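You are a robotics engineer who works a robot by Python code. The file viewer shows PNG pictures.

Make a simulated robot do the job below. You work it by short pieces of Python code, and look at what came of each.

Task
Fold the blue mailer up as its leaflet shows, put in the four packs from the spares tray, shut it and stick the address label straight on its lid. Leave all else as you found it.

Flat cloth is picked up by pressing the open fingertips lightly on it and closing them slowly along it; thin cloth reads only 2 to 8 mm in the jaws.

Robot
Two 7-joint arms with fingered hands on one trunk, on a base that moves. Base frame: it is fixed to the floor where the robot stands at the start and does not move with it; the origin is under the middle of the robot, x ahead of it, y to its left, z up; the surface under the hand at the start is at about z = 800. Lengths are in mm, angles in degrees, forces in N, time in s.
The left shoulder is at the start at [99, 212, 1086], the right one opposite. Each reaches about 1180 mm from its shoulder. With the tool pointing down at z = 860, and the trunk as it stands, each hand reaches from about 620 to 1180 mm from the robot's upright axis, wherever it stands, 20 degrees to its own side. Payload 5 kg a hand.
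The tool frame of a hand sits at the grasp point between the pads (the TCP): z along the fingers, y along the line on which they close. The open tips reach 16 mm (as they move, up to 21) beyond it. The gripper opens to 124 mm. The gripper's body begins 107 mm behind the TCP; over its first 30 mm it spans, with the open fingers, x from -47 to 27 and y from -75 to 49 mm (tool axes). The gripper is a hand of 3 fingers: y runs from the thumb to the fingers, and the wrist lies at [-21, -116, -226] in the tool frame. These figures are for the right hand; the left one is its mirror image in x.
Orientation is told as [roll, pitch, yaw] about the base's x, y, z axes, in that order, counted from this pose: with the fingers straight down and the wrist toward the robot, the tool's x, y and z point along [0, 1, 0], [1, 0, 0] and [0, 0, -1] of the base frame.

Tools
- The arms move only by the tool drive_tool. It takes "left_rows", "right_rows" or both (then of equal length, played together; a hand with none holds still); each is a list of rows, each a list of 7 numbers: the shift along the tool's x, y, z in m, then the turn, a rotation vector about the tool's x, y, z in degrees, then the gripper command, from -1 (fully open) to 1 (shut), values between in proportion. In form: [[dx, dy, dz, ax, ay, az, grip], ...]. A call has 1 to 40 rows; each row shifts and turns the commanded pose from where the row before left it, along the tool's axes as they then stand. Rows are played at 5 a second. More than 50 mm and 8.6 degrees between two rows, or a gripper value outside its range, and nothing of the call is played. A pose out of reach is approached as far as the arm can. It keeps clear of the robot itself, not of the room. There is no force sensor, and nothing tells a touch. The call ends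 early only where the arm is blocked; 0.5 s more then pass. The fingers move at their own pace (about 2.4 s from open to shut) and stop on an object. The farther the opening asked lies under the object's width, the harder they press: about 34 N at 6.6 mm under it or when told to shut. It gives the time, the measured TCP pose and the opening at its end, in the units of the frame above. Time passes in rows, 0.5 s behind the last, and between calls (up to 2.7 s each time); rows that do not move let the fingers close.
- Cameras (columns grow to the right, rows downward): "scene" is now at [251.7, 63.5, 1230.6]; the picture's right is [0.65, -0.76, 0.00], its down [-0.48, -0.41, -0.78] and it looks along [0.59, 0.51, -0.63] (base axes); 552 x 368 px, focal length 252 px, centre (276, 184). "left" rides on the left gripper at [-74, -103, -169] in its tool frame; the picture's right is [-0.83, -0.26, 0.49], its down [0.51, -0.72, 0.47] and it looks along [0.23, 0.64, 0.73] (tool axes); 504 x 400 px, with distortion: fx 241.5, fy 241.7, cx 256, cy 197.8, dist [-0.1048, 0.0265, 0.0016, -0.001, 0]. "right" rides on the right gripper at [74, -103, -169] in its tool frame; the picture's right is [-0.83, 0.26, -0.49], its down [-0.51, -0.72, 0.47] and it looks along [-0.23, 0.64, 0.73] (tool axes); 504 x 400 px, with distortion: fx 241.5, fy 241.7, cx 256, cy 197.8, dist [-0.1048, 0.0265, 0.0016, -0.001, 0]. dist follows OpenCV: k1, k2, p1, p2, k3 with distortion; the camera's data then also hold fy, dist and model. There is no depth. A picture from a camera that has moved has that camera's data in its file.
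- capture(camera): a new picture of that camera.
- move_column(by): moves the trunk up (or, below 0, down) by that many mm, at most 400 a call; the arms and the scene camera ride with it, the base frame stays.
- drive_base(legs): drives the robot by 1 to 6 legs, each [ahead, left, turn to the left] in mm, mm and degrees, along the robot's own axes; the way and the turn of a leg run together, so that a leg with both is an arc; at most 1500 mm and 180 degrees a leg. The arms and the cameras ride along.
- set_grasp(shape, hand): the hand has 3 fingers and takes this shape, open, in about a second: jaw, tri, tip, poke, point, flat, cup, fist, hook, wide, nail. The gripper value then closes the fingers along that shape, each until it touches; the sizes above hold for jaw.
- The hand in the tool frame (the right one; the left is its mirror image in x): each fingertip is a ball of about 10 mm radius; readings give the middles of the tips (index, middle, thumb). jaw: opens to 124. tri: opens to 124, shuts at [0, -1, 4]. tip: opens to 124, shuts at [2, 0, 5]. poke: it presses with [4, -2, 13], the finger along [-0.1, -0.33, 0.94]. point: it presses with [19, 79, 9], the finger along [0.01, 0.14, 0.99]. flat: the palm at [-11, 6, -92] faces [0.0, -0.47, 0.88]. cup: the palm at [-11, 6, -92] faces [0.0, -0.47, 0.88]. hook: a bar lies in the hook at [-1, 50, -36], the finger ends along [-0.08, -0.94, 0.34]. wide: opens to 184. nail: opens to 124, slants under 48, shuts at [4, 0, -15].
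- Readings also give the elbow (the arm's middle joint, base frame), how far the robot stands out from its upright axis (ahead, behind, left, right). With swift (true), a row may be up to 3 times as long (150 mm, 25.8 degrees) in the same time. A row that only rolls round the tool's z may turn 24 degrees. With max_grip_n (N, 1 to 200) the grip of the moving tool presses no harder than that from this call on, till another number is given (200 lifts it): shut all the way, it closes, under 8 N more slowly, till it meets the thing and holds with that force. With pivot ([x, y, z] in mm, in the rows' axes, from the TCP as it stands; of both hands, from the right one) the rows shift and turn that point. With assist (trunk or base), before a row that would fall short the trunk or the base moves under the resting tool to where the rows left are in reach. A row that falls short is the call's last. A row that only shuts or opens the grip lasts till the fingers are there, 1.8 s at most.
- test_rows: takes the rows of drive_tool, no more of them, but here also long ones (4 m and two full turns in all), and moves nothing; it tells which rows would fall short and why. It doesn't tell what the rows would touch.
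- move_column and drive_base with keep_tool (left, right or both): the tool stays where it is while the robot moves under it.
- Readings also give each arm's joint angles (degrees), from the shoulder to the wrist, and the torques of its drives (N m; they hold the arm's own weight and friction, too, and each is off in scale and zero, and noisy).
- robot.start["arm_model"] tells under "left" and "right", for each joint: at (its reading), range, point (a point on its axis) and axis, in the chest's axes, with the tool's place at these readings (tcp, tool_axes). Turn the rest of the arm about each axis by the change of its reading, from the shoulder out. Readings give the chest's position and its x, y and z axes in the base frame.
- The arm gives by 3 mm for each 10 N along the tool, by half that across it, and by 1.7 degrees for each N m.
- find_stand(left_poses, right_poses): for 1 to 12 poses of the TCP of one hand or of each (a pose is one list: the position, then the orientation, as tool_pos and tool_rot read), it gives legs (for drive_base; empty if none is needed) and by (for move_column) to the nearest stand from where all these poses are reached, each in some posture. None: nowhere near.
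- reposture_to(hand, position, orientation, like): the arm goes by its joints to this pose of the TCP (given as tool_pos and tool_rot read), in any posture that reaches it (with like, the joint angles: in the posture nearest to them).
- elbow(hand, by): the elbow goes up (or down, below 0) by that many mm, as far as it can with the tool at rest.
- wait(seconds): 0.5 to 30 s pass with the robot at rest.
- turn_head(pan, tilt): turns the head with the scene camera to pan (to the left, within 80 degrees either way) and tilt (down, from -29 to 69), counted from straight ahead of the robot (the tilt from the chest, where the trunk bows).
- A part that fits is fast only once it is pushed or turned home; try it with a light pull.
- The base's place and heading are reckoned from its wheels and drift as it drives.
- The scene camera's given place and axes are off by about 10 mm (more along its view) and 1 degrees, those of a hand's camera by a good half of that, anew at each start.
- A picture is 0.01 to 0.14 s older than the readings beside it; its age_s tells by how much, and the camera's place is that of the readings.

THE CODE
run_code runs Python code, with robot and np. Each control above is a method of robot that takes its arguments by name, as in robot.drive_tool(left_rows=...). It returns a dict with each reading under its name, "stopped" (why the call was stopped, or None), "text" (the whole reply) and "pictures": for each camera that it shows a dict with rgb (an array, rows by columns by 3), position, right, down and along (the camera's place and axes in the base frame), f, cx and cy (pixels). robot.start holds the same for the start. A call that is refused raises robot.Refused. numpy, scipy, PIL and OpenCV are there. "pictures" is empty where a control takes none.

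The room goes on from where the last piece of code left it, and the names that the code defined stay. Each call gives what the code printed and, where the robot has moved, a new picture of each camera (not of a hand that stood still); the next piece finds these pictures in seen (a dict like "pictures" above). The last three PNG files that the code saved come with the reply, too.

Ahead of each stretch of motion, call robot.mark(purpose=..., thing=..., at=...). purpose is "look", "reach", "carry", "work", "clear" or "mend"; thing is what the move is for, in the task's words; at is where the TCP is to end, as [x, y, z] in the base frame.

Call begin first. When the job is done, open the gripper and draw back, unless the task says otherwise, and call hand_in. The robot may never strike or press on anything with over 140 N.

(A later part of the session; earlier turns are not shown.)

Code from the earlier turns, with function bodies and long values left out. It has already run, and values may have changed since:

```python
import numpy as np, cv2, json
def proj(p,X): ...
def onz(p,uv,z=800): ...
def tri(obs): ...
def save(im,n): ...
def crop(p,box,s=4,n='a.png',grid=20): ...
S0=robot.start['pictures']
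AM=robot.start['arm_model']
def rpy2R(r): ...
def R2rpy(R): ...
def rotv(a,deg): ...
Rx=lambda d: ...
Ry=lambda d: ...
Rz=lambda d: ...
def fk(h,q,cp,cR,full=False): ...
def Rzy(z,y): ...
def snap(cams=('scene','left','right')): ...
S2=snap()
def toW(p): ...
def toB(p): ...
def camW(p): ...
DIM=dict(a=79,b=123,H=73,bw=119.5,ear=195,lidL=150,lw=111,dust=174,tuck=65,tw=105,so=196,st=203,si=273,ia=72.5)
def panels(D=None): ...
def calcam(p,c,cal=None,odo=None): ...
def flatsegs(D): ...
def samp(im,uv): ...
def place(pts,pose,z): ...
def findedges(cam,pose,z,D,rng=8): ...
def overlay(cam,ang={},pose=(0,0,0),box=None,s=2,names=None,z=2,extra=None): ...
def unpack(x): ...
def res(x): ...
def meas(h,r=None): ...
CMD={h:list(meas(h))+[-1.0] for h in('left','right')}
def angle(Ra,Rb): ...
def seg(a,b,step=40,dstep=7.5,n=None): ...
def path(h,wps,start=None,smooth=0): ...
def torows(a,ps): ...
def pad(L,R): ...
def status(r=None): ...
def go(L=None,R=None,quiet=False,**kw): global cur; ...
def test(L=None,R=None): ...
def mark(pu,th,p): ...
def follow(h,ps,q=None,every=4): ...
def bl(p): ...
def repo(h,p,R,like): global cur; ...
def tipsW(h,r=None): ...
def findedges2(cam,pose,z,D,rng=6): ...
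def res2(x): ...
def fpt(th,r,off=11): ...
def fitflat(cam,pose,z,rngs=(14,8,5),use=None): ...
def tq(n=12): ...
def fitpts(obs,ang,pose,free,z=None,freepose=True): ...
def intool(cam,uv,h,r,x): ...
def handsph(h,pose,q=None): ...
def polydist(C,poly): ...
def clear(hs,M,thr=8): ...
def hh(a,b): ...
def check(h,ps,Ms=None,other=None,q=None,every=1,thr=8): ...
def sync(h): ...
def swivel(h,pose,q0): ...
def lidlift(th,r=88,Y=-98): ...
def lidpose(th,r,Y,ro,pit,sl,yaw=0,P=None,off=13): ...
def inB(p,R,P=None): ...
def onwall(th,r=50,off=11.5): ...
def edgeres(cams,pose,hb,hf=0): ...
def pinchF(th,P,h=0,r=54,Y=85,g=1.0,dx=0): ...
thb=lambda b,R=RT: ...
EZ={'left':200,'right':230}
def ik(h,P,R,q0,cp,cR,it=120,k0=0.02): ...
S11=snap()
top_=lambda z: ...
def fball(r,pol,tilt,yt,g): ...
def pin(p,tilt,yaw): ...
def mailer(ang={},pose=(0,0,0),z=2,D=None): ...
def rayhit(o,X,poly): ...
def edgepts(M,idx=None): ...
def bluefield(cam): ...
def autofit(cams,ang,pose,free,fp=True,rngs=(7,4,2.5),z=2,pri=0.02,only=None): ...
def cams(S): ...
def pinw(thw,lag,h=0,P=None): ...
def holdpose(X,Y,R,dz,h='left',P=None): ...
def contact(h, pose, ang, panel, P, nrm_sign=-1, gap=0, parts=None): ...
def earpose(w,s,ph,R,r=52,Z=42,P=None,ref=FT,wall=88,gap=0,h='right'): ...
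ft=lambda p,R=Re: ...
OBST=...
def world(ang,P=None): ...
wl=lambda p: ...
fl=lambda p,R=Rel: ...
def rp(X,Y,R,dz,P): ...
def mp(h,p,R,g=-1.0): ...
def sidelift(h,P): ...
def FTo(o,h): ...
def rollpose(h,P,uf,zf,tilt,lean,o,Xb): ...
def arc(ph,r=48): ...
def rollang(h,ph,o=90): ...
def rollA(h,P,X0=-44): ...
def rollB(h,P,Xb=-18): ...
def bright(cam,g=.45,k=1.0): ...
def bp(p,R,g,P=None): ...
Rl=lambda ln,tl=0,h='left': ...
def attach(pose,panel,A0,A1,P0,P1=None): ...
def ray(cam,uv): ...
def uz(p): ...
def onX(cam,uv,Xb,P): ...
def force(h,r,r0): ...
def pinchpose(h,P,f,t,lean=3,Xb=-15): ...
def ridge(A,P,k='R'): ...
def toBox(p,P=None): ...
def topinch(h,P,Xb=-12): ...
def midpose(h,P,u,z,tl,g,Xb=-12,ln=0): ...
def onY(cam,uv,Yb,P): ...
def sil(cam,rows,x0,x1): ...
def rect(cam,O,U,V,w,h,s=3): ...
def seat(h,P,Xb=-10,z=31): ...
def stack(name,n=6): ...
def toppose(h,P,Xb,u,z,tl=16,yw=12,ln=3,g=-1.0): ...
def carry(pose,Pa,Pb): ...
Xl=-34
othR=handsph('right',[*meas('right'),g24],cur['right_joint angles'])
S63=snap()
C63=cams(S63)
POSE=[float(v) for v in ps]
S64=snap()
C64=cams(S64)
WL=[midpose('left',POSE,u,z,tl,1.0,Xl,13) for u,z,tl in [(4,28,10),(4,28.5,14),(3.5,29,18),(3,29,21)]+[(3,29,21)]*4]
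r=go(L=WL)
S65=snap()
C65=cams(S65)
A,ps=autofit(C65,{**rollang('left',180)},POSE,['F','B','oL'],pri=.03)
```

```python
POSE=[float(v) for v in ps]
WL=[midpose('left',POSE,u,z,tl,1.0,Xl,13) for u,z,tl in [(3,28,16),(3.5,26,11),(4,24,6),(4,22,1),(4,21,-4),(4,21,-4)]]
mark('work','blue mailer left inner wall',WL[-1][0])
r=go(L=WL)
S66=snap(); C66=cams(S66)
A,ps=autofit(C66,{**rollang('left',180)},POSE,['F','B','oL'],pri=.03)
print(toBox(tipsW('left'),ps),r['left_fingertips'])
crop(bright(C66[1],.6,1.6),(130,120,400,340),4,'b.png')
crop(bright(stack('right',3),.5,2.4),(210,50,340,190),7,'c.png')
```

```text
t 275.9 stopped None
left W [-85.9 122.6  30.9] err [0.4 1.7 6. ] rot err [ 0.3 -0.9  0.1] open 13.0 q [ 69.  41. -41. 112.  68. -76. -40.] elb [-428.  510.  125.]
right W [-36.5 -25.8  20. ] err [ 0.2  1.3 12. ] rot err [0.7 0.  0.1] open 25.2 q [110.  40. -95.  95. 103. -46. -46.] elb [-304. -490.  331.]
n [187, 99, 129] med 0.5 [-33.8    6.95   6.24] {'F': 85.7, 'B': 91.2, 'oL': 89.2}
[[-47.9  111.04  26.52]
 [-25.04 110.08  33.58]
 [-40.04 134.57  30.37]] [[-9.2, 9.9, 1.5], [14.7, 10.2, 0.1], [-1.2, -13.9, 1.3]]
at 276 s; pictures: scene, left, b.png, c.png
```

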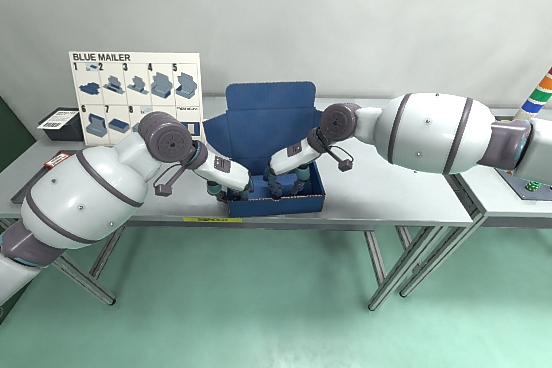

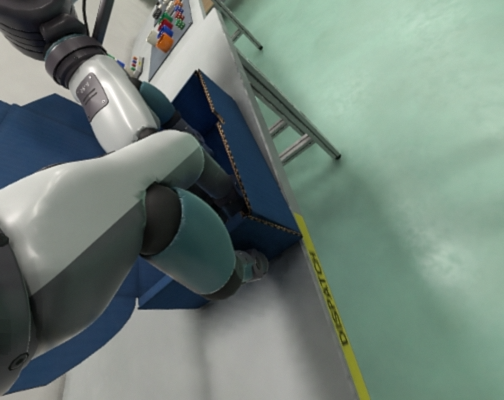

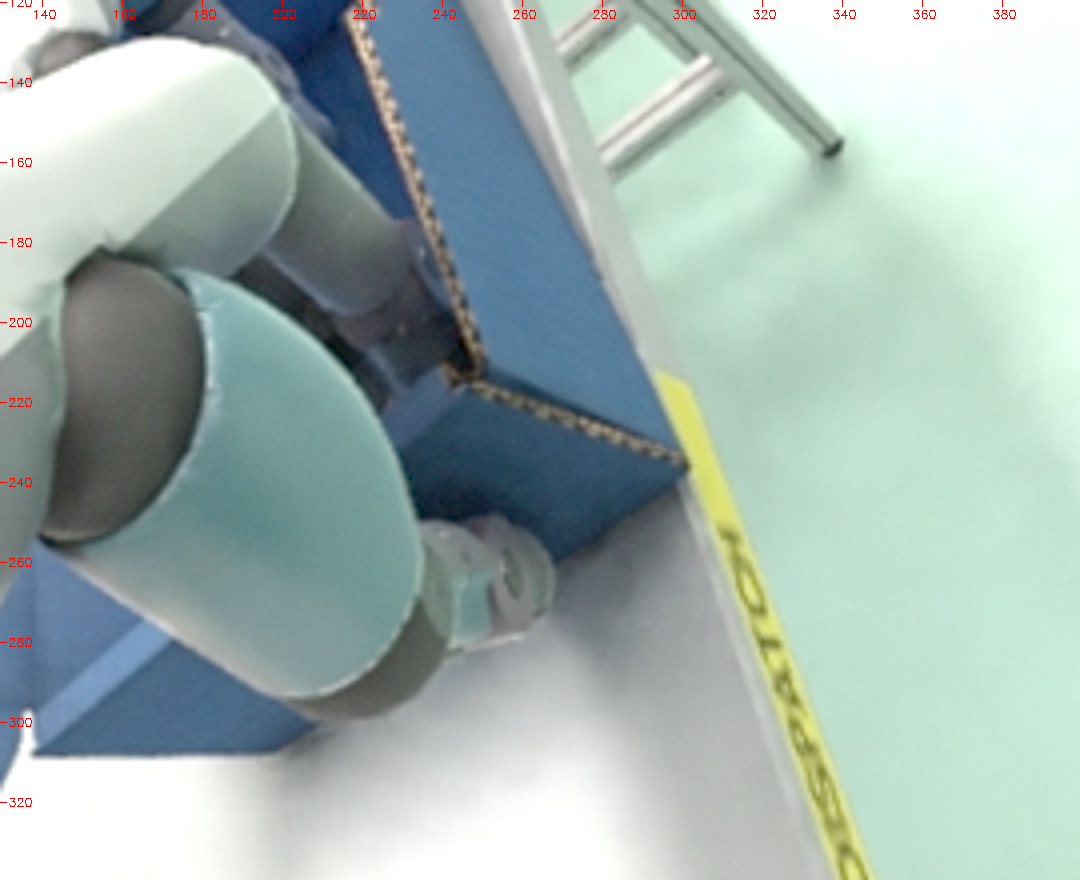

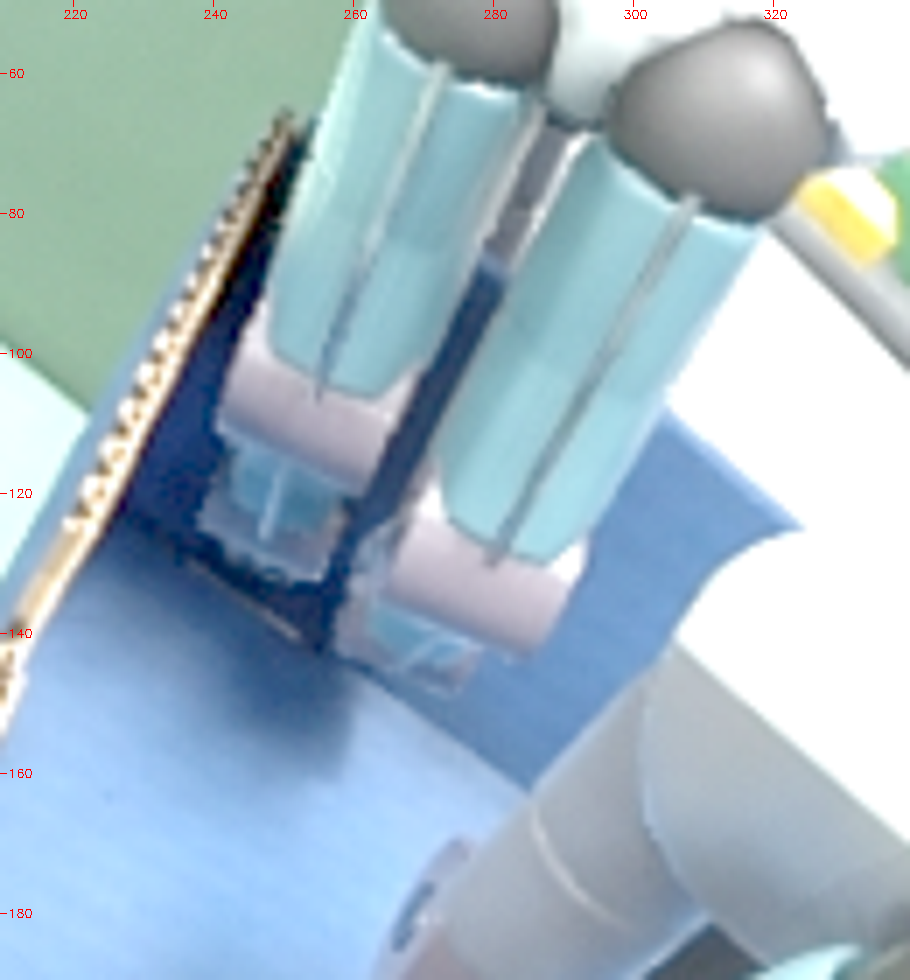

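```python
status()
print(CMD)
print(POSE, DIM)
```

```text
t 275.9 stopped None
left W [-85.9 122.6  30.9] err [0.4 1.7 6. ] rot err [ 0.3 -0.9  0.1] open 13.0 q [ 69.  41. -41. 112.  68. -76. -40.] elb [-428.  510.  125.]
right W [-36.5 -25.8  20. ] err [ 0.2  1.3 12. ] rot err [0.7 0.  0.1] open 25.2 q [110.  40. -95.  95. 103. -46. -46.] elb [-304. -490.  331.]
{'left': [array([-86.31, 120.84,  24.88]), array([[ 0.97,  0.1 ,  0.22],
       [ 0.08, -0.99,  0.09],
       [ 0.22, -0.07, -0.97]]), 1.0], 'right': [array([-36.7 , -27.17,   7.99]), array([[-0.99,  0.  ,  0.1 ],
       [ 0.  ,  1.  ,  0.  ],
       [-0.1 ,  0.  , -0.99]]), np.float64(0.6129032258064516)]}
[-36.10814400521579, 6.470659068426849, 5.7505397468996735] {'a': 79.33754305936107, 'b': 123.06536693630058, 'H': 72.57905567842859, 'bw': 119.8276309431382, 'ear': 194.61354244957226, 'lidL': 155.21976035183383, 'lw': 111.3754917714116, 'dust': 175.68913521546168, 'tuck': 67.44592058785494, 'tw': 107.54271754330318, 'so': 196.0, 'st': 203.00905266741998, 'si': 273.9608404349641, 'ia': 74.67457776958466}
at 276 s; pictures: none, as the robot has not moved
```

```python
mark('clear','blue mailer left side wall',CMD['left'][0])
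p,R,g=CMD['left']
r=go(L=[[p+[0,0,3],R,1-36/62]]+[[p+[0,0,5],R,1-36/62]]*2)
S67=snap(); C67=cams(S67)
crop(C67[2],(0,0,504,400),2,'a.png'); crop(C67[1],(0,0,504,400),2,'b.png')
```

```text
t 277.7 stopped None
left W [-85.7 122.   27.8] err [ 0.6  1.1 -2.1] rot err [ 0.5 -0.7 -0.1] open 36.5 q [ 69.  41. -41. 112.  68. -77. -40.] elb [-429.  512.  124.]
right W [-35.5 -26.6  20.9] err [ 1.2  0.6 12.9] rot err [0.8 0.  0. ] open 27.6 q [110.  40. -95.  96. 103. -46. -46.] elb [-304. -487.  330.]
at 278 s; pictures: scene, left, a.png, b.png
```

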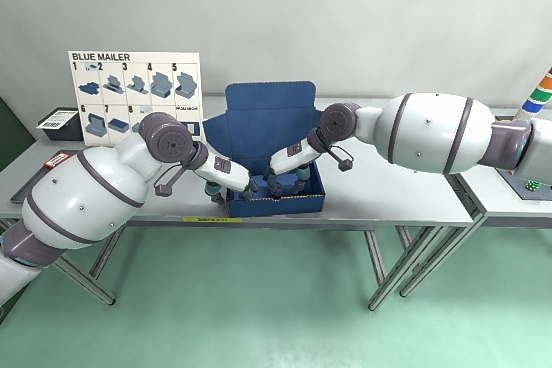

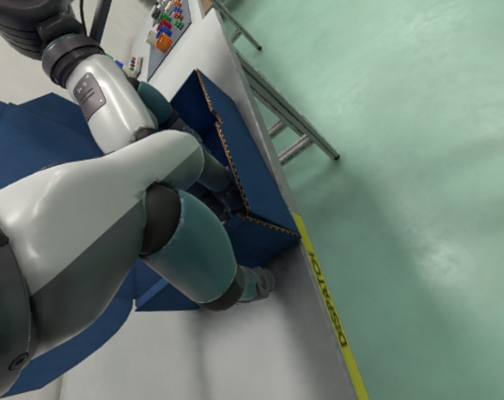

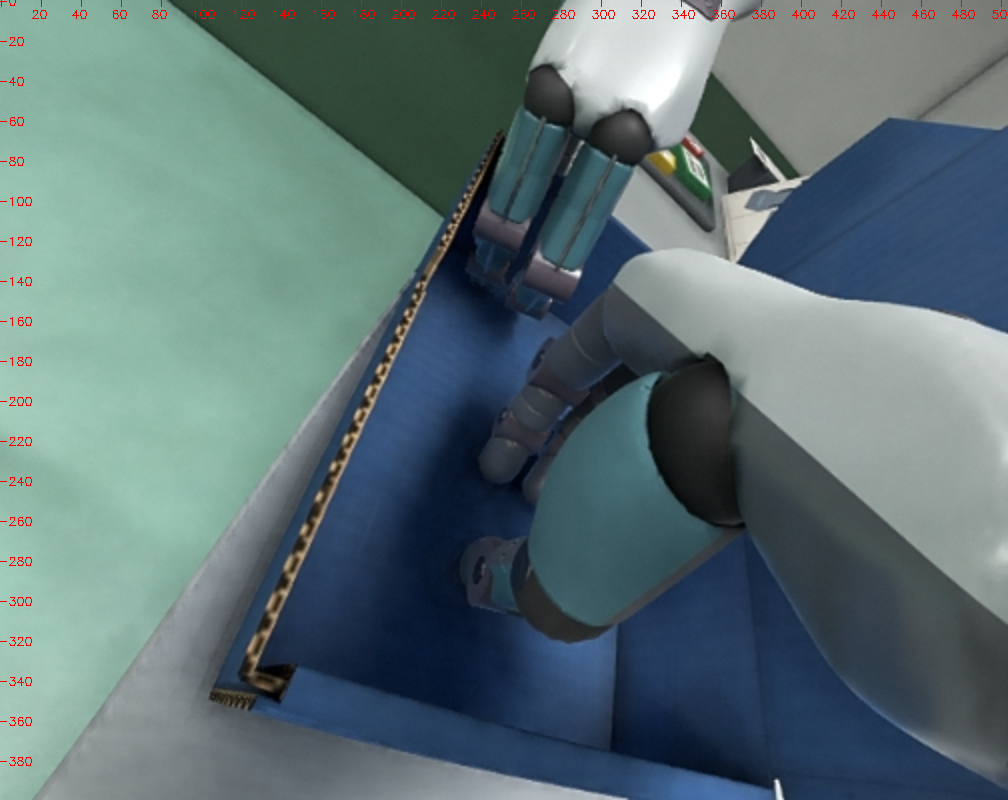

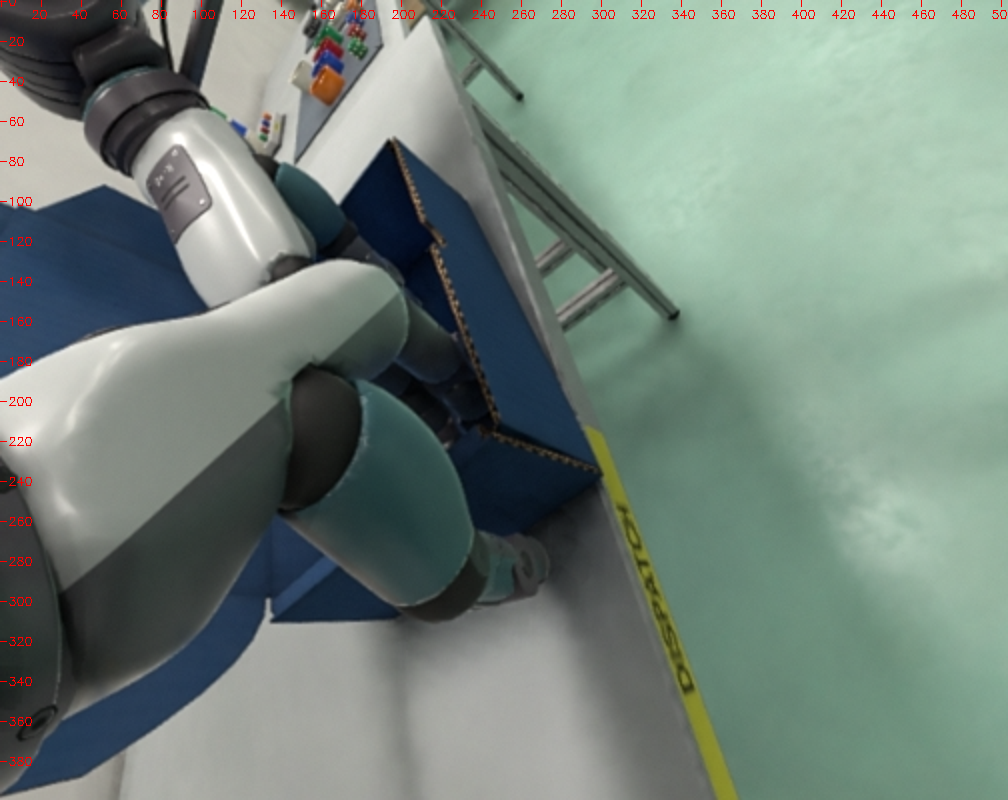

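```python
cr=stack('right',6)
c2=dict(cr); c2=bright(cr,0.55,1.3) if True else cr
print(type(c2))
crop(c2 if isinstance(c2,dict) else dict(cr,rgb=c2),(210,50,370,190),6,'a.png')
c66=C66[2]; b=bright(c66,0.55,1.3)
crop(b if isinstance(b,dict) else dict(c66,rgb=b),(210,50,370,190),6,'b.png')
print(tipsW('left'))
print([toBox(t) for t in tipsW('left')])
```

```text
<class 'dict'>
[[-90.6   94.86  18.66]
 [-67.57  96.52  25.69]
 [-87.04 151.23  26.83]]
[array([-45.36,  93.41,  18.66]), array([-22.28,  92.74,  25.69]), array([-36.17, 149.14,  26.83])]
at 278 s; pictures: a.png, b.png
```

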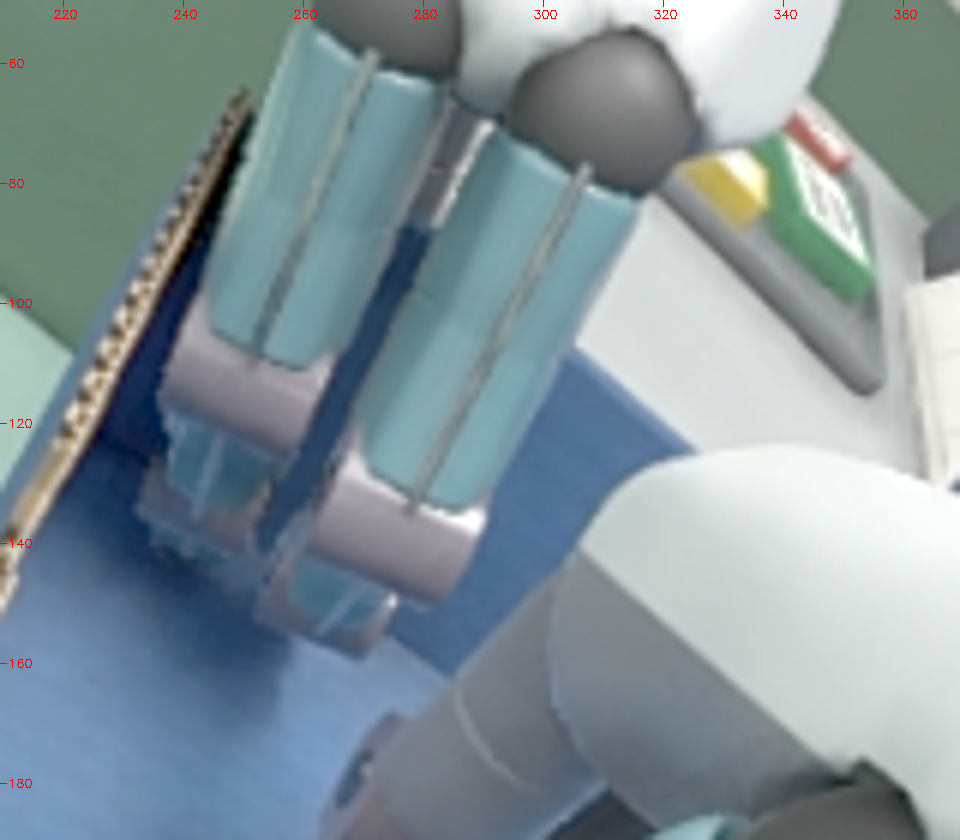

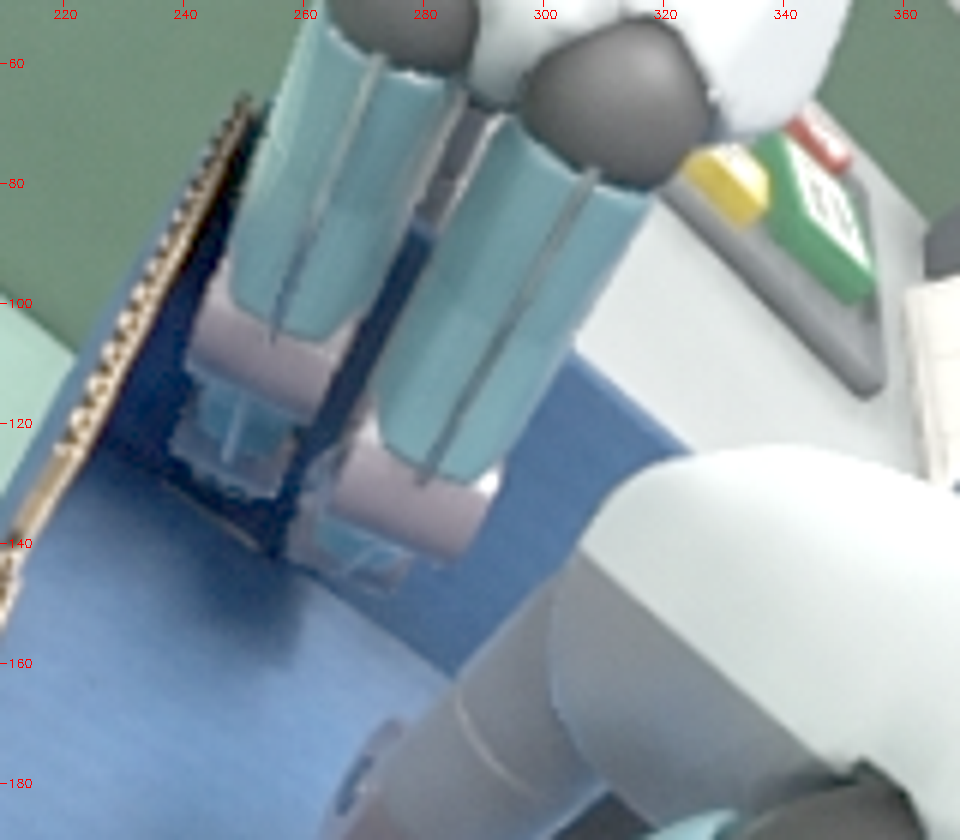

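```python
out=[]
for i in range(68):
    S=globals().get('S%d'%i)
    if S is None: continue
    try: C=cams(S)
    except Exception as e: print(i,'err',e); continue
    for k,c in zip(['scene','left','right'],C):
        try:
            uv=proj(c,np.array([[27,615,20.]]))
        except Exception as e: print(e); break
        uv=np.ravel(uv)
        h,w=c['rgb'].shape[:2]
        if 0<uv[0]<w and 0<uv[1]<h: out.append((i,k,uv.round()))
print(out)
```

```text
[(0, 'scene', array([149., 165.])), (0, 'right', array([280., 335.])), (2, 'scene', array([ 24., 162.])), (2, 'left', array([278., 185.])), (3, 'scene', array([ 62., 188.])), (3, 'left', array([277., 186.])), (4, 'scene', array([ 62., 187.])), (5, 'scene', array([ 61., 187.])), (6, 'scene', array([ 62., 187.])), (7, 'scene', array([ 62., 188.])), (7, 'right', array([253., 338.])), (8, 'scene', array([ 62., 187.])), (8, 'right', array([254., 338.])), (9, 'scene', array([ 62., 188.])), (9, 'right', array([254., 338.])), (10, 'scene', array([ 62., 187.])), (10, 'right', array([253., 339.])), (11, 'scene', array([ 75., 171.])), (11, 'left', array([119., 320.])), (11, 'right', array([240., 331.])), (12, 'scene', array([ 75., 171.])), (12, 'left', array([108., 323.])), (12, 'right', array([240., 331.])), (13, 'scene', array([ 75., 171.])), (13, 'left', array([108., 323.])), (13, 'right', array([239., 331.])), (14, 'scene', array([ 75., 171.])), (14, 'left', array([ 89., 313.])), (15, 'scene', array([ 75., 171.])), (15, 'right', array([211., 323.])), (16, 'scene', array([ 75., 171.])), (16, 'right', array([204., 317.])), (17, 'scene', array([ 75., 171.])), (17, 'right', array([204., 317.])), (18, 'scene', array([ 75., 171.])), (18, 'right', array([205., 318.])), (19, 'scene', array([ 76., 171.])), (19, 'right', array([149.,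 248.])), (20, 'scene', array([ 76., 171.])), (20, 'right', array([100., 281.])), (21, 'scene', array([ 76., 171.])), (21, 'right', array([132., 252.])), (22, 'scene', array([ 76., 171.])), (22, 'right', array([ 95., 283.])), (23, 'scene', array([ 76., 171.])), (23, 'right', array([ 96., 264.])), (24, 'scene', array([ 76., 171.])), (24, 'right', array([ 90., 239.])), (25, 'scene', array([ 76., 171.])), (25, 'right', array([ 97., 245.])), (26, 'scene', array([ 76., 171.])), (26, 'right', array([318.,  58.])), (27, 'scene', array([ 76., 171.])), (27, 'right', array([317.,  59.])), (28, 'scene', array([ 76., 171.])), (28, 'right', array([316.,  59.])), (29, 'scene', array([ 76., 171.])), (29, 'right', array([342.,  87.])), (30, 'scene', array([ 76., 171.])), (30, 'right', array([344.,  88.])), (31, 'scene', array([ 75., 171.])), (31, 'right', array([331.,  91.])), (32, 'scene', array([ 76., 171.])), (32, 'right', array([331.,  91.])), (33, 'scene', array([ 77., 172.])), (33, 'right', array([305.,  83.])), (34, 'scene', array([ 77., 172.])), (34, 'right', array([255., 163.])), (35, 'scene', array([ 78., 172.])), (35, 'right', array([328., 103.])), (36, 'scene', array([ 77., 173.])), (36, 'right', array([286., 141.])), (37, 'scene', array([ 77., 172.])), (37, 'right', array([287., 140.])), (38, 'scene', array([ 75., 171.])), (38, 'right', array([287., 140.])), (39, 'scene', array([ 75., 171.])), (39, 'right', array([287., 140.])), (40, 'scene', array([ 76., 171.])), (40, 'right', array([316., 112.])), (41, 'scene', array([ 75., 171.])), (41, 'right', array([355.,  75.])), (42, 'scene', array([ 75., 171.])), (42, 'right', array([265., 186.])), (43, 'scene', array([ 76., 171.])), (43, 'right', array([349.,  68.])), (44, 'scene', array([ 76., 171.])), (44, 'right', array([349.,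  67.])), (45, 'scene', array([ 76., 171.])), (45, 'right', array([349.,  66.])), (46, 'scene', array([ 76., 172.])), (46, 'right', array([323.,  96.])), (47, 'scene', array([ 75., 171.])), (47, 'right', array([404.,   0.])), (48, 'scene', array([ 76., 172.])), (48, 'right', array([346.,  65.])), (49, 'scene', array([ 75., 171.])), (49, 'right', array([331.,  81.])), (50, 'scene', array([ 75., 171.])), (50, 'right', array([331.,  81.])), (51, 'scene', array([ 76., 172.])), (51, 'right', array([336.,  75.])), (52, 'scene', array([ 75., 171.])), (52, 'right', array([380.,  24.])), (53, 'scene', array([ 75., 171.])), (53, 'right', array([383.,  22.])), (54, 'scene', array([ 75., 171.])), (54, 'right', array([323.,  91.])), (55, 'scene', array([ 76., 171.])), (55, 'right', array([387.,  20.])), (56, 'scene', array([ 75., 171.])), (56, 'right', array([306.,  97.])), (57, 'scene', array([ 75., 171.])), (57, 'right', array([306.,  97.])), (59, 'scene', array([ 75., 171.])), (59, 'right', array([306.,  98.])), (60, 'scene', array([ 75., 171.])), (60, 'right', array([306.,  98.])), (61, 'scene', array([ 75., 171.])), (61, 'right', array([332.,  66.])), (62, 'scene', array([ 75., 171.])), (62, 'right', array([331.,  68.])), (63, 'scene', array([ 76., 171.])), (63, 'right', array([331.,  67.])), (64, 'scene', array([ 75., 171.])), (64, 'right', array([330.,  67.])), (65, 'scene', array([ 76., 171.])), (65, 'right', array([332.,  67.])), (66, 'scene', array([ 76., 171.])), (66, 'right', array([332.,  67.])), (67, 'scene', array([ 75., 171.])), (67, 'right', array([332.,  67.]))]
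at 278 s; pictures: none, as the robot has not moved
```

```python
crop(S2['left'],(190,90,400,290),5,'a.png'); crop(S0['scene'],(60,80,260,230),5,'b.png'); crop(S11['left'],(20,220,220,400),5,'c.png')
```

```text
at 278 s; pictures: a.png, b.png, c.png
```

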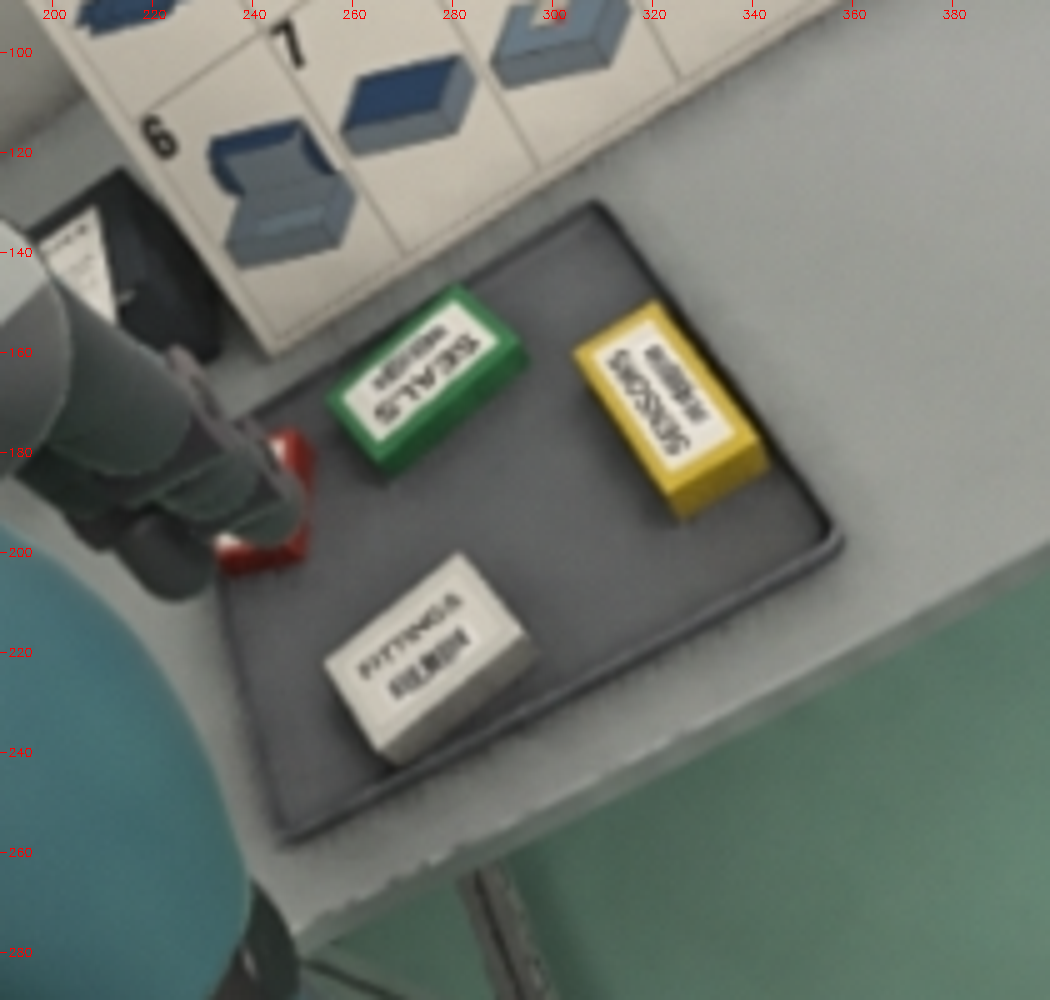

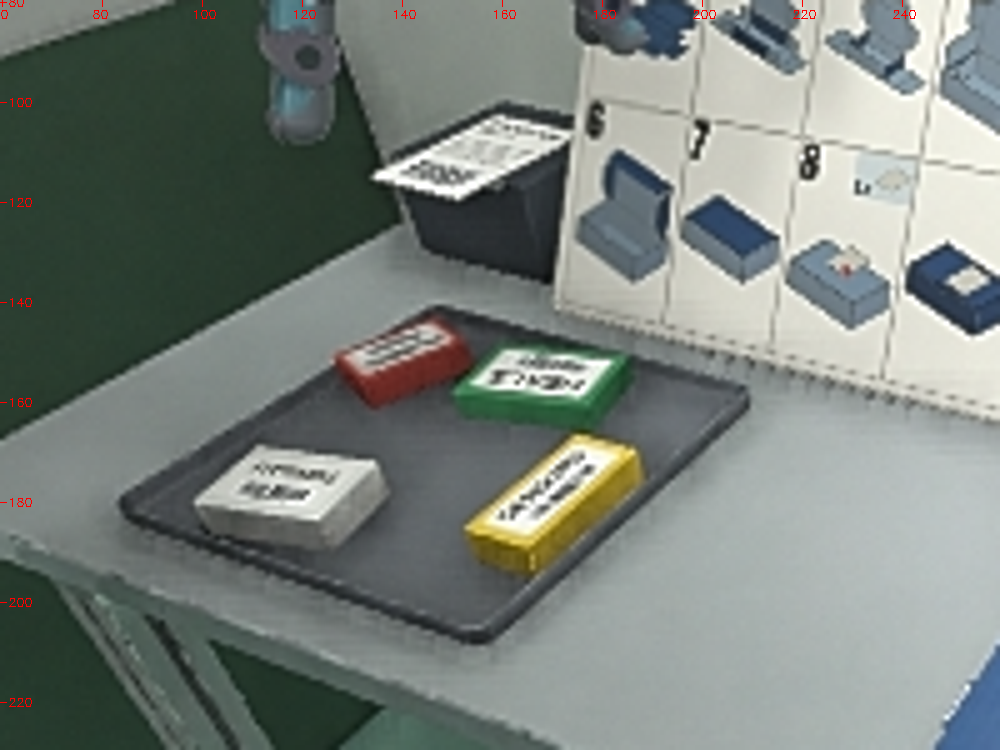

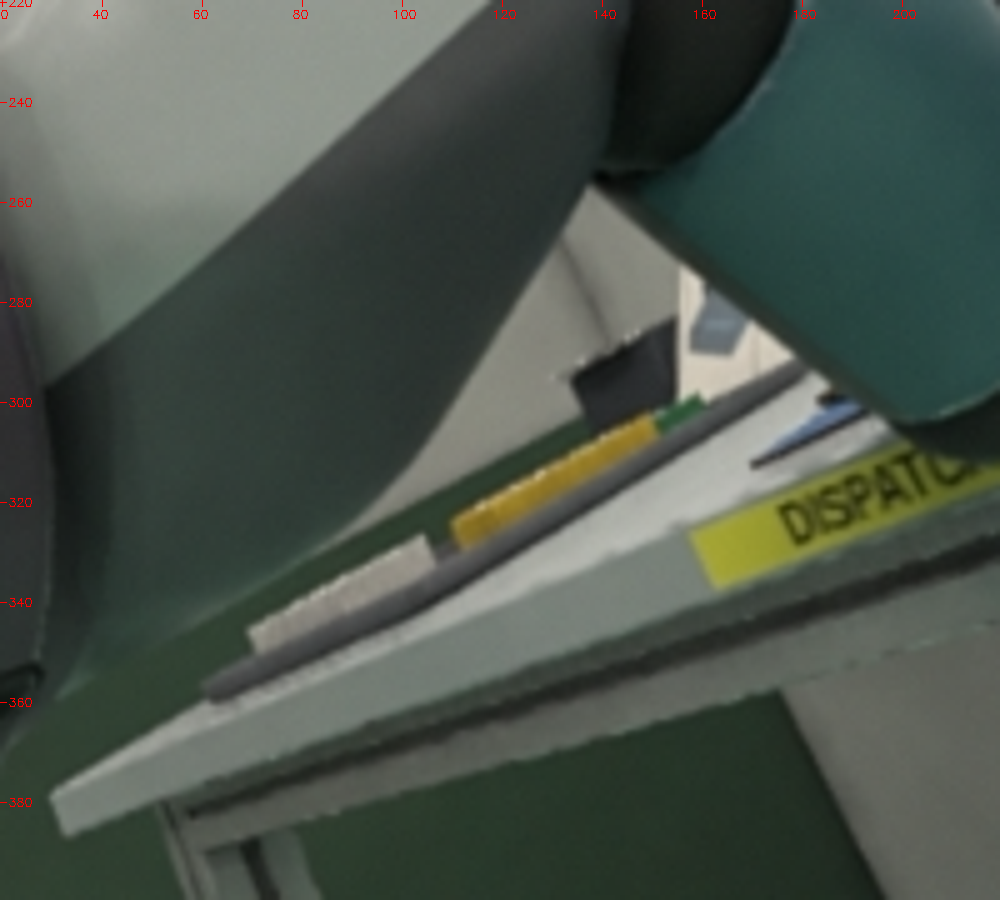

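```python
c0=calcam(S0['scene'],'scene'); c2=calcam(S2['left'],'left')
def un(p,x0,y0,s): return np.array([x0+p[0]/s-.5,y0+p[1]/s-.5])
A={'yellow':[((654,301),(637,446)),((573,354),(575,433)),((672,492),(464,531)),((763,441),(527,547))],
   'green':[((457,283),(631,350)),((326,398),(500,343)),((382,457),(455,392)),((519,340),(589,403))],
   'white':[((459,553),(380,459)),((323,662),(256,445)),((388,748),(194,503)),((528,633),(323,521))]}
for k,v in A.items():
    print(k)
    for a,b in v:
        print(tri([(c2,un(a,190,90,5)),(c0,un(b,60,80,5))]), onz(c2,un(a,190,90,5),27).round(1), onz(c0,un(b,60,80,5),27).round(1))
for b in [(428,315),(463,337),(368,379),(334,356)]: print('red',onz(c0,un(b,60,80,5),27).round(1))
print('tray',[onz(c0,un(b,60,80,5),12).round(1) for b in [(118,503),(436,305),(750,392),(482,637)]])
print('tray',[onz(c2,un(b,190,90,5),12).round(1) for b in [(283,838),(598,200),(840,533)]])
crop(S67['scene'],(20,90,140,180),8,'a.png')
crop(S0['scene'],(125,90,185,140),16,'b.png',grid=10)
crop(S0['left'],(0,0,504,400),2,'c.png')
```

```text
yellow
(array([ 46.  , 500.56,  26.45]), [array([-0.3, -0.5]), array([-0.2,  0.5])]) [[ 43.7 500.8  27. ]] [[ 47.3 500.9  27. ]]
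(array([ 44.02, 540.67,  25.62]), [array([-0.2, -0.4]), array([-0.1,  0.3])]) [[ 41.4 540.8  27. ]] [[ 43.9 539.8  27. ]]
(array([-44.29, 536.18,  25.53]), [array([-0.1, -0.1]), array([-0.1,  0.1])]) [[-45.7 536.3  27. ]] [[-45.1 534.7  27. ]]
(array([-43.5 , 497.84,  25.89]), [array([-0.3, -0.6]), array([-0.3,  0.5])]) [[-46.  498.2  27. ]] [[-42.6 497.4  27. ]]
green
(array([127.6 , 569.04,  22.75]), [array([-0.5, -0.9]), array([-0.2,  0.8])]) [[119.1 568.9  27. ]] [[126.2 566.   27. ]]
(array([105.79, 649.6 ,  22.21]), [array([-0.2, -0.3]), array([-0.1,  0.3])]) [[ 99.2 648.3  27. ]] [[101.6 643.7  27. ]]
(array([ 53.15, 635.33,  22.32]), [array([-0.2, -0.3]), array([-0.1,  0.3])]) [[ 47.4 634.2  27. ]] [[ 49.6 629.7  27. ]]
(array([ 74.09, 557.37,  21.09]), [array([-0.4, -0.8]), array([-0.2,  0.7])]) [[ 65.3 557.4  27. ]] [[ 70.6 551.9  27. ]]
white
(array([-16.67, 620.45,  25.2 ]), [array([-0.4, -0.8]), array([-0.3,  0.6])]) [[-20.3 620.1  27. ]] [[-15.9 619.3  27. ]]
(array([-33.57, 689.43,  27.35]), [array([-0.1, -0.3]), array([-0.1,  0.2])]) [[-34.1 689.5  27. ]] [[-32.4 690.5  27. ]]
(array([-83.59, 674.72,  28.06]), [array([-0.3, -0.6]), array([-0.3,  0.4])]) [[-84.3 675.   27. ]] [[-81.4 677.1  27. ]]
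(array([-65.7 , 608.76,  23.71]), [array([-0.3, -0.6]), array([-0.3,  0.5])]) [[-69.4 608.3  27. ]] [[-66.6 605.2  27. ]]
red [[110.1 708.4  27. ]]
red [[ 98.2 669.3  27. ]]
red [[ 40.3 685.8  27. ]]
red [[ 51.3 723.8  27. ]]
tray [array([[-86.1, 736.2,  12. ]]), array([[139.9, 736.8,  12. ]]), array([[134. , 489.4,  12. ]]), array([[-90. , 487.7,  12. ]])]
tray [array([[-88.9, 733.5,  12. ]]), array([[133.4, 492.2,  12. ]]), array([[-87. , 492.8,  12. ]])]
at 278 s; pictures: a.png, b.png, c.png
```

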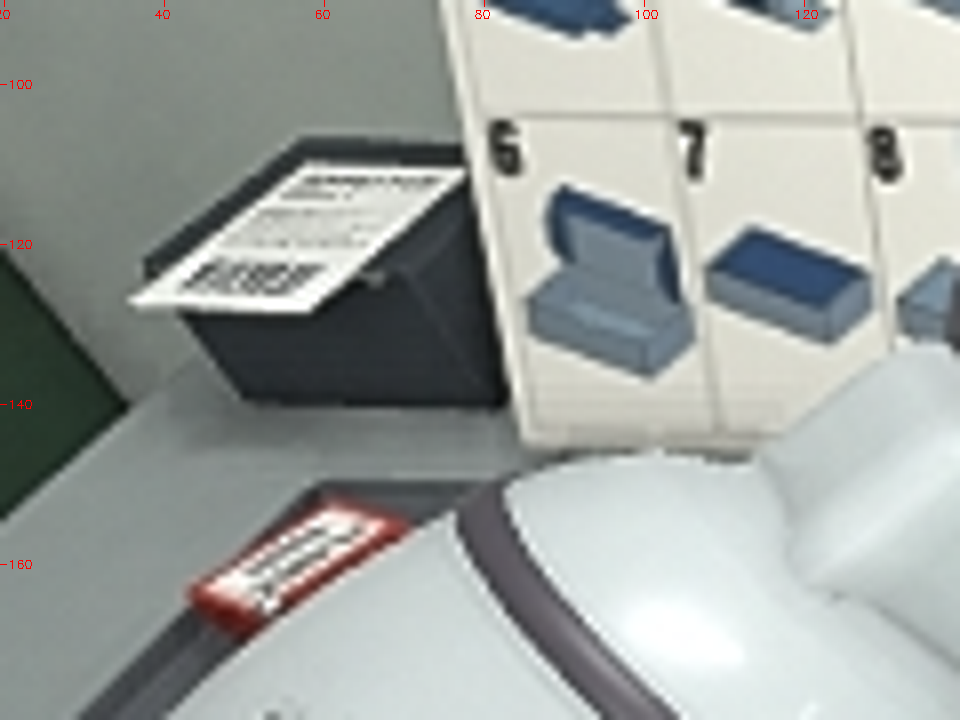

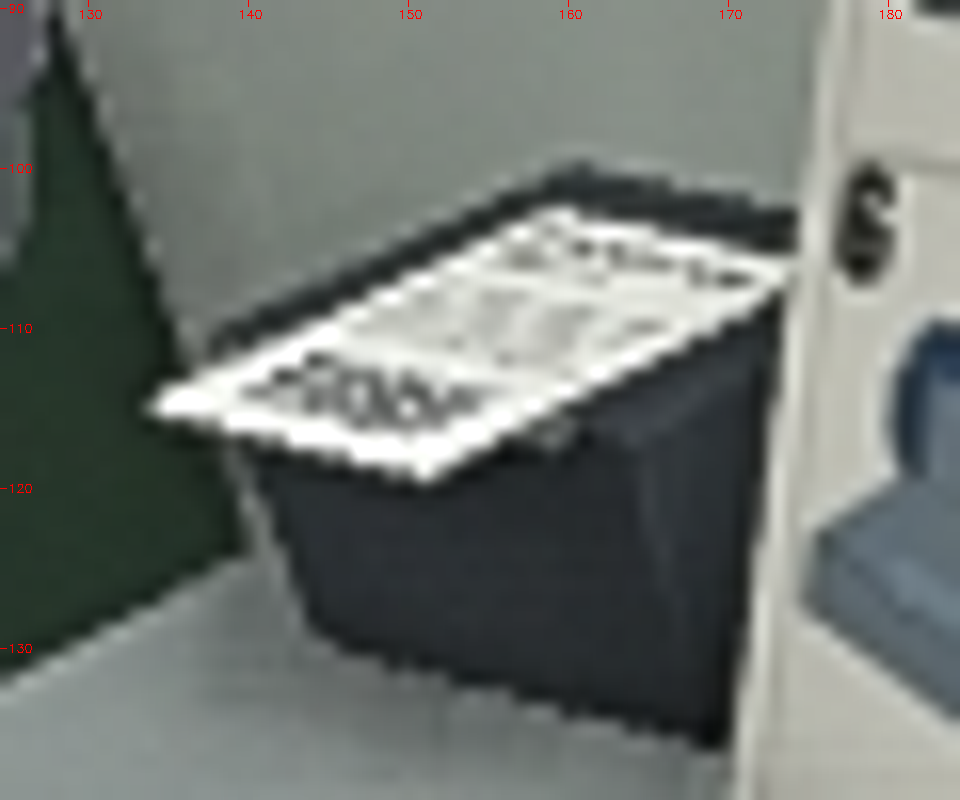

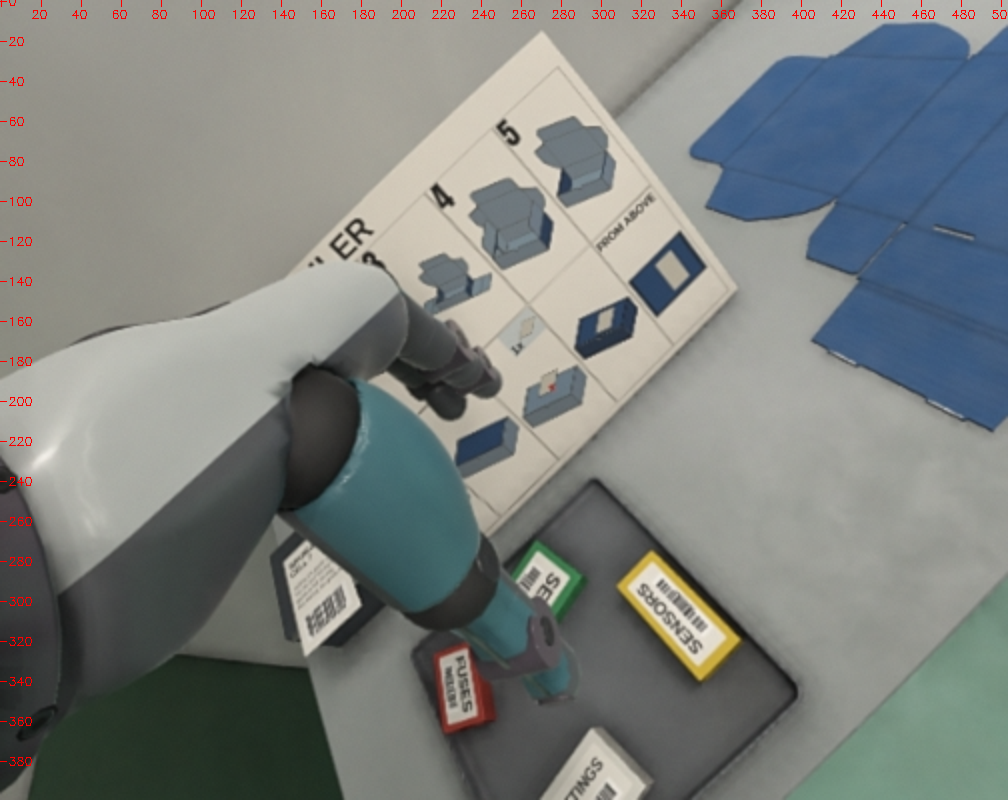

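```python
crop(S0['left'],(120,250,270,380),7,'a.png',grid=10); crop(S2['left'],(185,115,265,210),10,'b.png',grid=10)
```

```text
at 278 s; pictures: a.png, b.png
```

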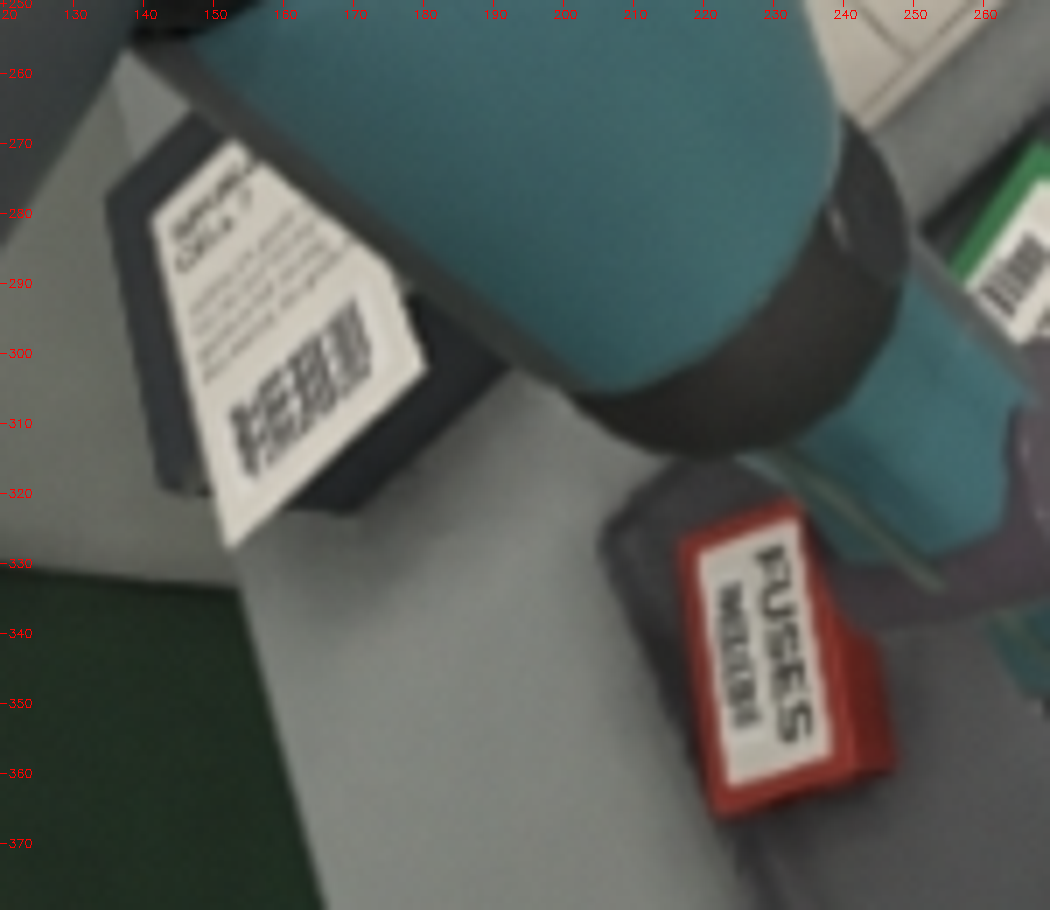

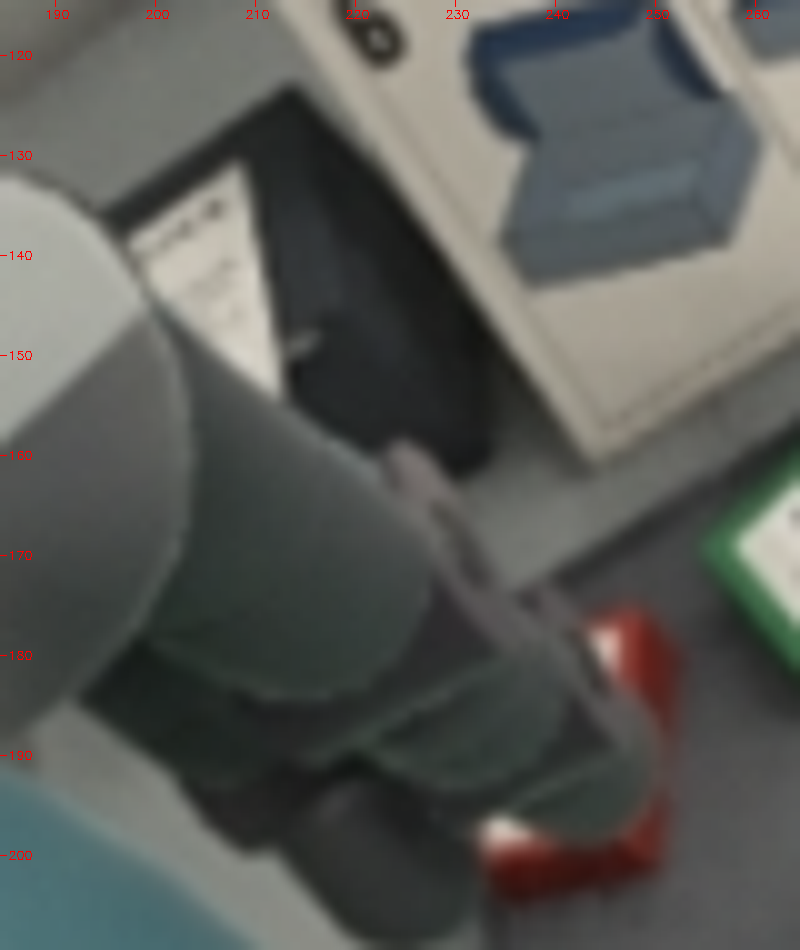

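```python
c0l=calcam(S0['left'],'left'); c67=C67[0]
L0s={'fl':(140,408),'fr':(428,487),'bl':(556,203),'br':(805,265)}
L67={'fl':(126,303),'fr':(315,313),'bl':(311,160),'br':(470,167)}
L0l={'fl':(227,551),'fr':(428,369),'bl':(151,218)}
L2={'br':(242,160)}
for k in L0s:
    obs=[(c0,un(L0s[k],125,90,16)),(c67,un(L67[k],20,90,8))]
    if k in L0l: obs.append((c0l,un(L0l[k],120,250,7)))
    if k in L2: obs.append((c2,un(L2[k],185,115,10)))
    print(k,tri(obs))
R0s={'bl':(428,315),'br':(463,337),'fr':(368,379),'fl':(334,356)}
R0l={'bl':(673,540),'br':(805,492),'fr':(853,778),'fl':(713,818)}
for k in R0s: print('red',k,tri([(c0,un(R0s[k],60,80,5)),(c0l,un(R0l[k],120,250,7))]))
```

```text
fl (array([165.7 , 789.91,  81.69]), [array([-0.1, -0.3]), array([0.3, 0.3]), array([-0.1,  0.1])])
fr (array([166.63, 717.24,  77.34]), [array([-0. , -0.2]), array([-0.2,  0.3]), array([-0. , -0.5])])
bl (array([277.96, 784.27,  83.21]), [array([-0.3,  0. ]), array([-0.1,  0.3]), array([-0.1, -1. ])])
br (array([281.95, 718.46,  77.96]), [array([0.3, 0.1]), array([-0.2,  0.5]), array([-0.4, -0.6])])
red bl (array([107.38, 702.6 ,  30.41]), [array([ 0.4, -0.2]), array([0. , 0.9])])
red br (array([ 93.72, 664.21,  30.51]), [array([-0.1,  0.1]), array([-0.1, -0.2])])
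red fr (array([ 37.93, 687.53,  27.02]), [array([-1.1,  0.3]), array([-0. , -2.1])])
red fl (array([ 51.53, 725.65,  26.15]), [array([-0.3,  0.1]), array([-0. , -0.5])])
at 278 s; pictures: none, as the robot has not moved
```

```python
print(OBST, EZ)
print(np.array(AM['left']['range']), np.array(AM['right']['range']))
print(globals().get('ANG'))
# tray floor
for a,b in [((682,520),(471,555)),((768,467),(527,574)),((386,479),(458,415)),((530,362),(589,428))]:
    print(tri([(c2,un(a,190,90,5)),(c0,un(b,60,80,5))])[0])
```

```text
{'leaflet': array([[180.43, 680.56,   1.  ],
       [177.  , 259.64,   1.  ],
       [319.25, 250.1 , 266.76],
       [322.68, 671.02, 266.76]]), 'tray': array([[-100.,  440.,   38.],
       [ 150.,  440.,   38.],
       [ 150.,  720.,   38.],
       [-100.,  720.,   38.]])} {'left': 200, 'right': 220}
[[ -66.  170.]
 [ -23.  147.]
 [-147.  147.]
 [   2.  144.]
 [-164.  164.]
 [-115.  115.]
 [-172.  172.]] [[ -66.  170.]
 [ -23.  147.]
 [-147.  147.]
 [   2.  144.]
 [-164.  164.]
 [-115.  115.]
 [-172.  172.]]
None
[-45.19 537.81   8.76]
[-45.98 500.06  10.85]
[ 55.13 641.31   4.62]
[ 70.8  558.35   6.89]
at 278 s; pictures: none, as the robot has not moved
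```

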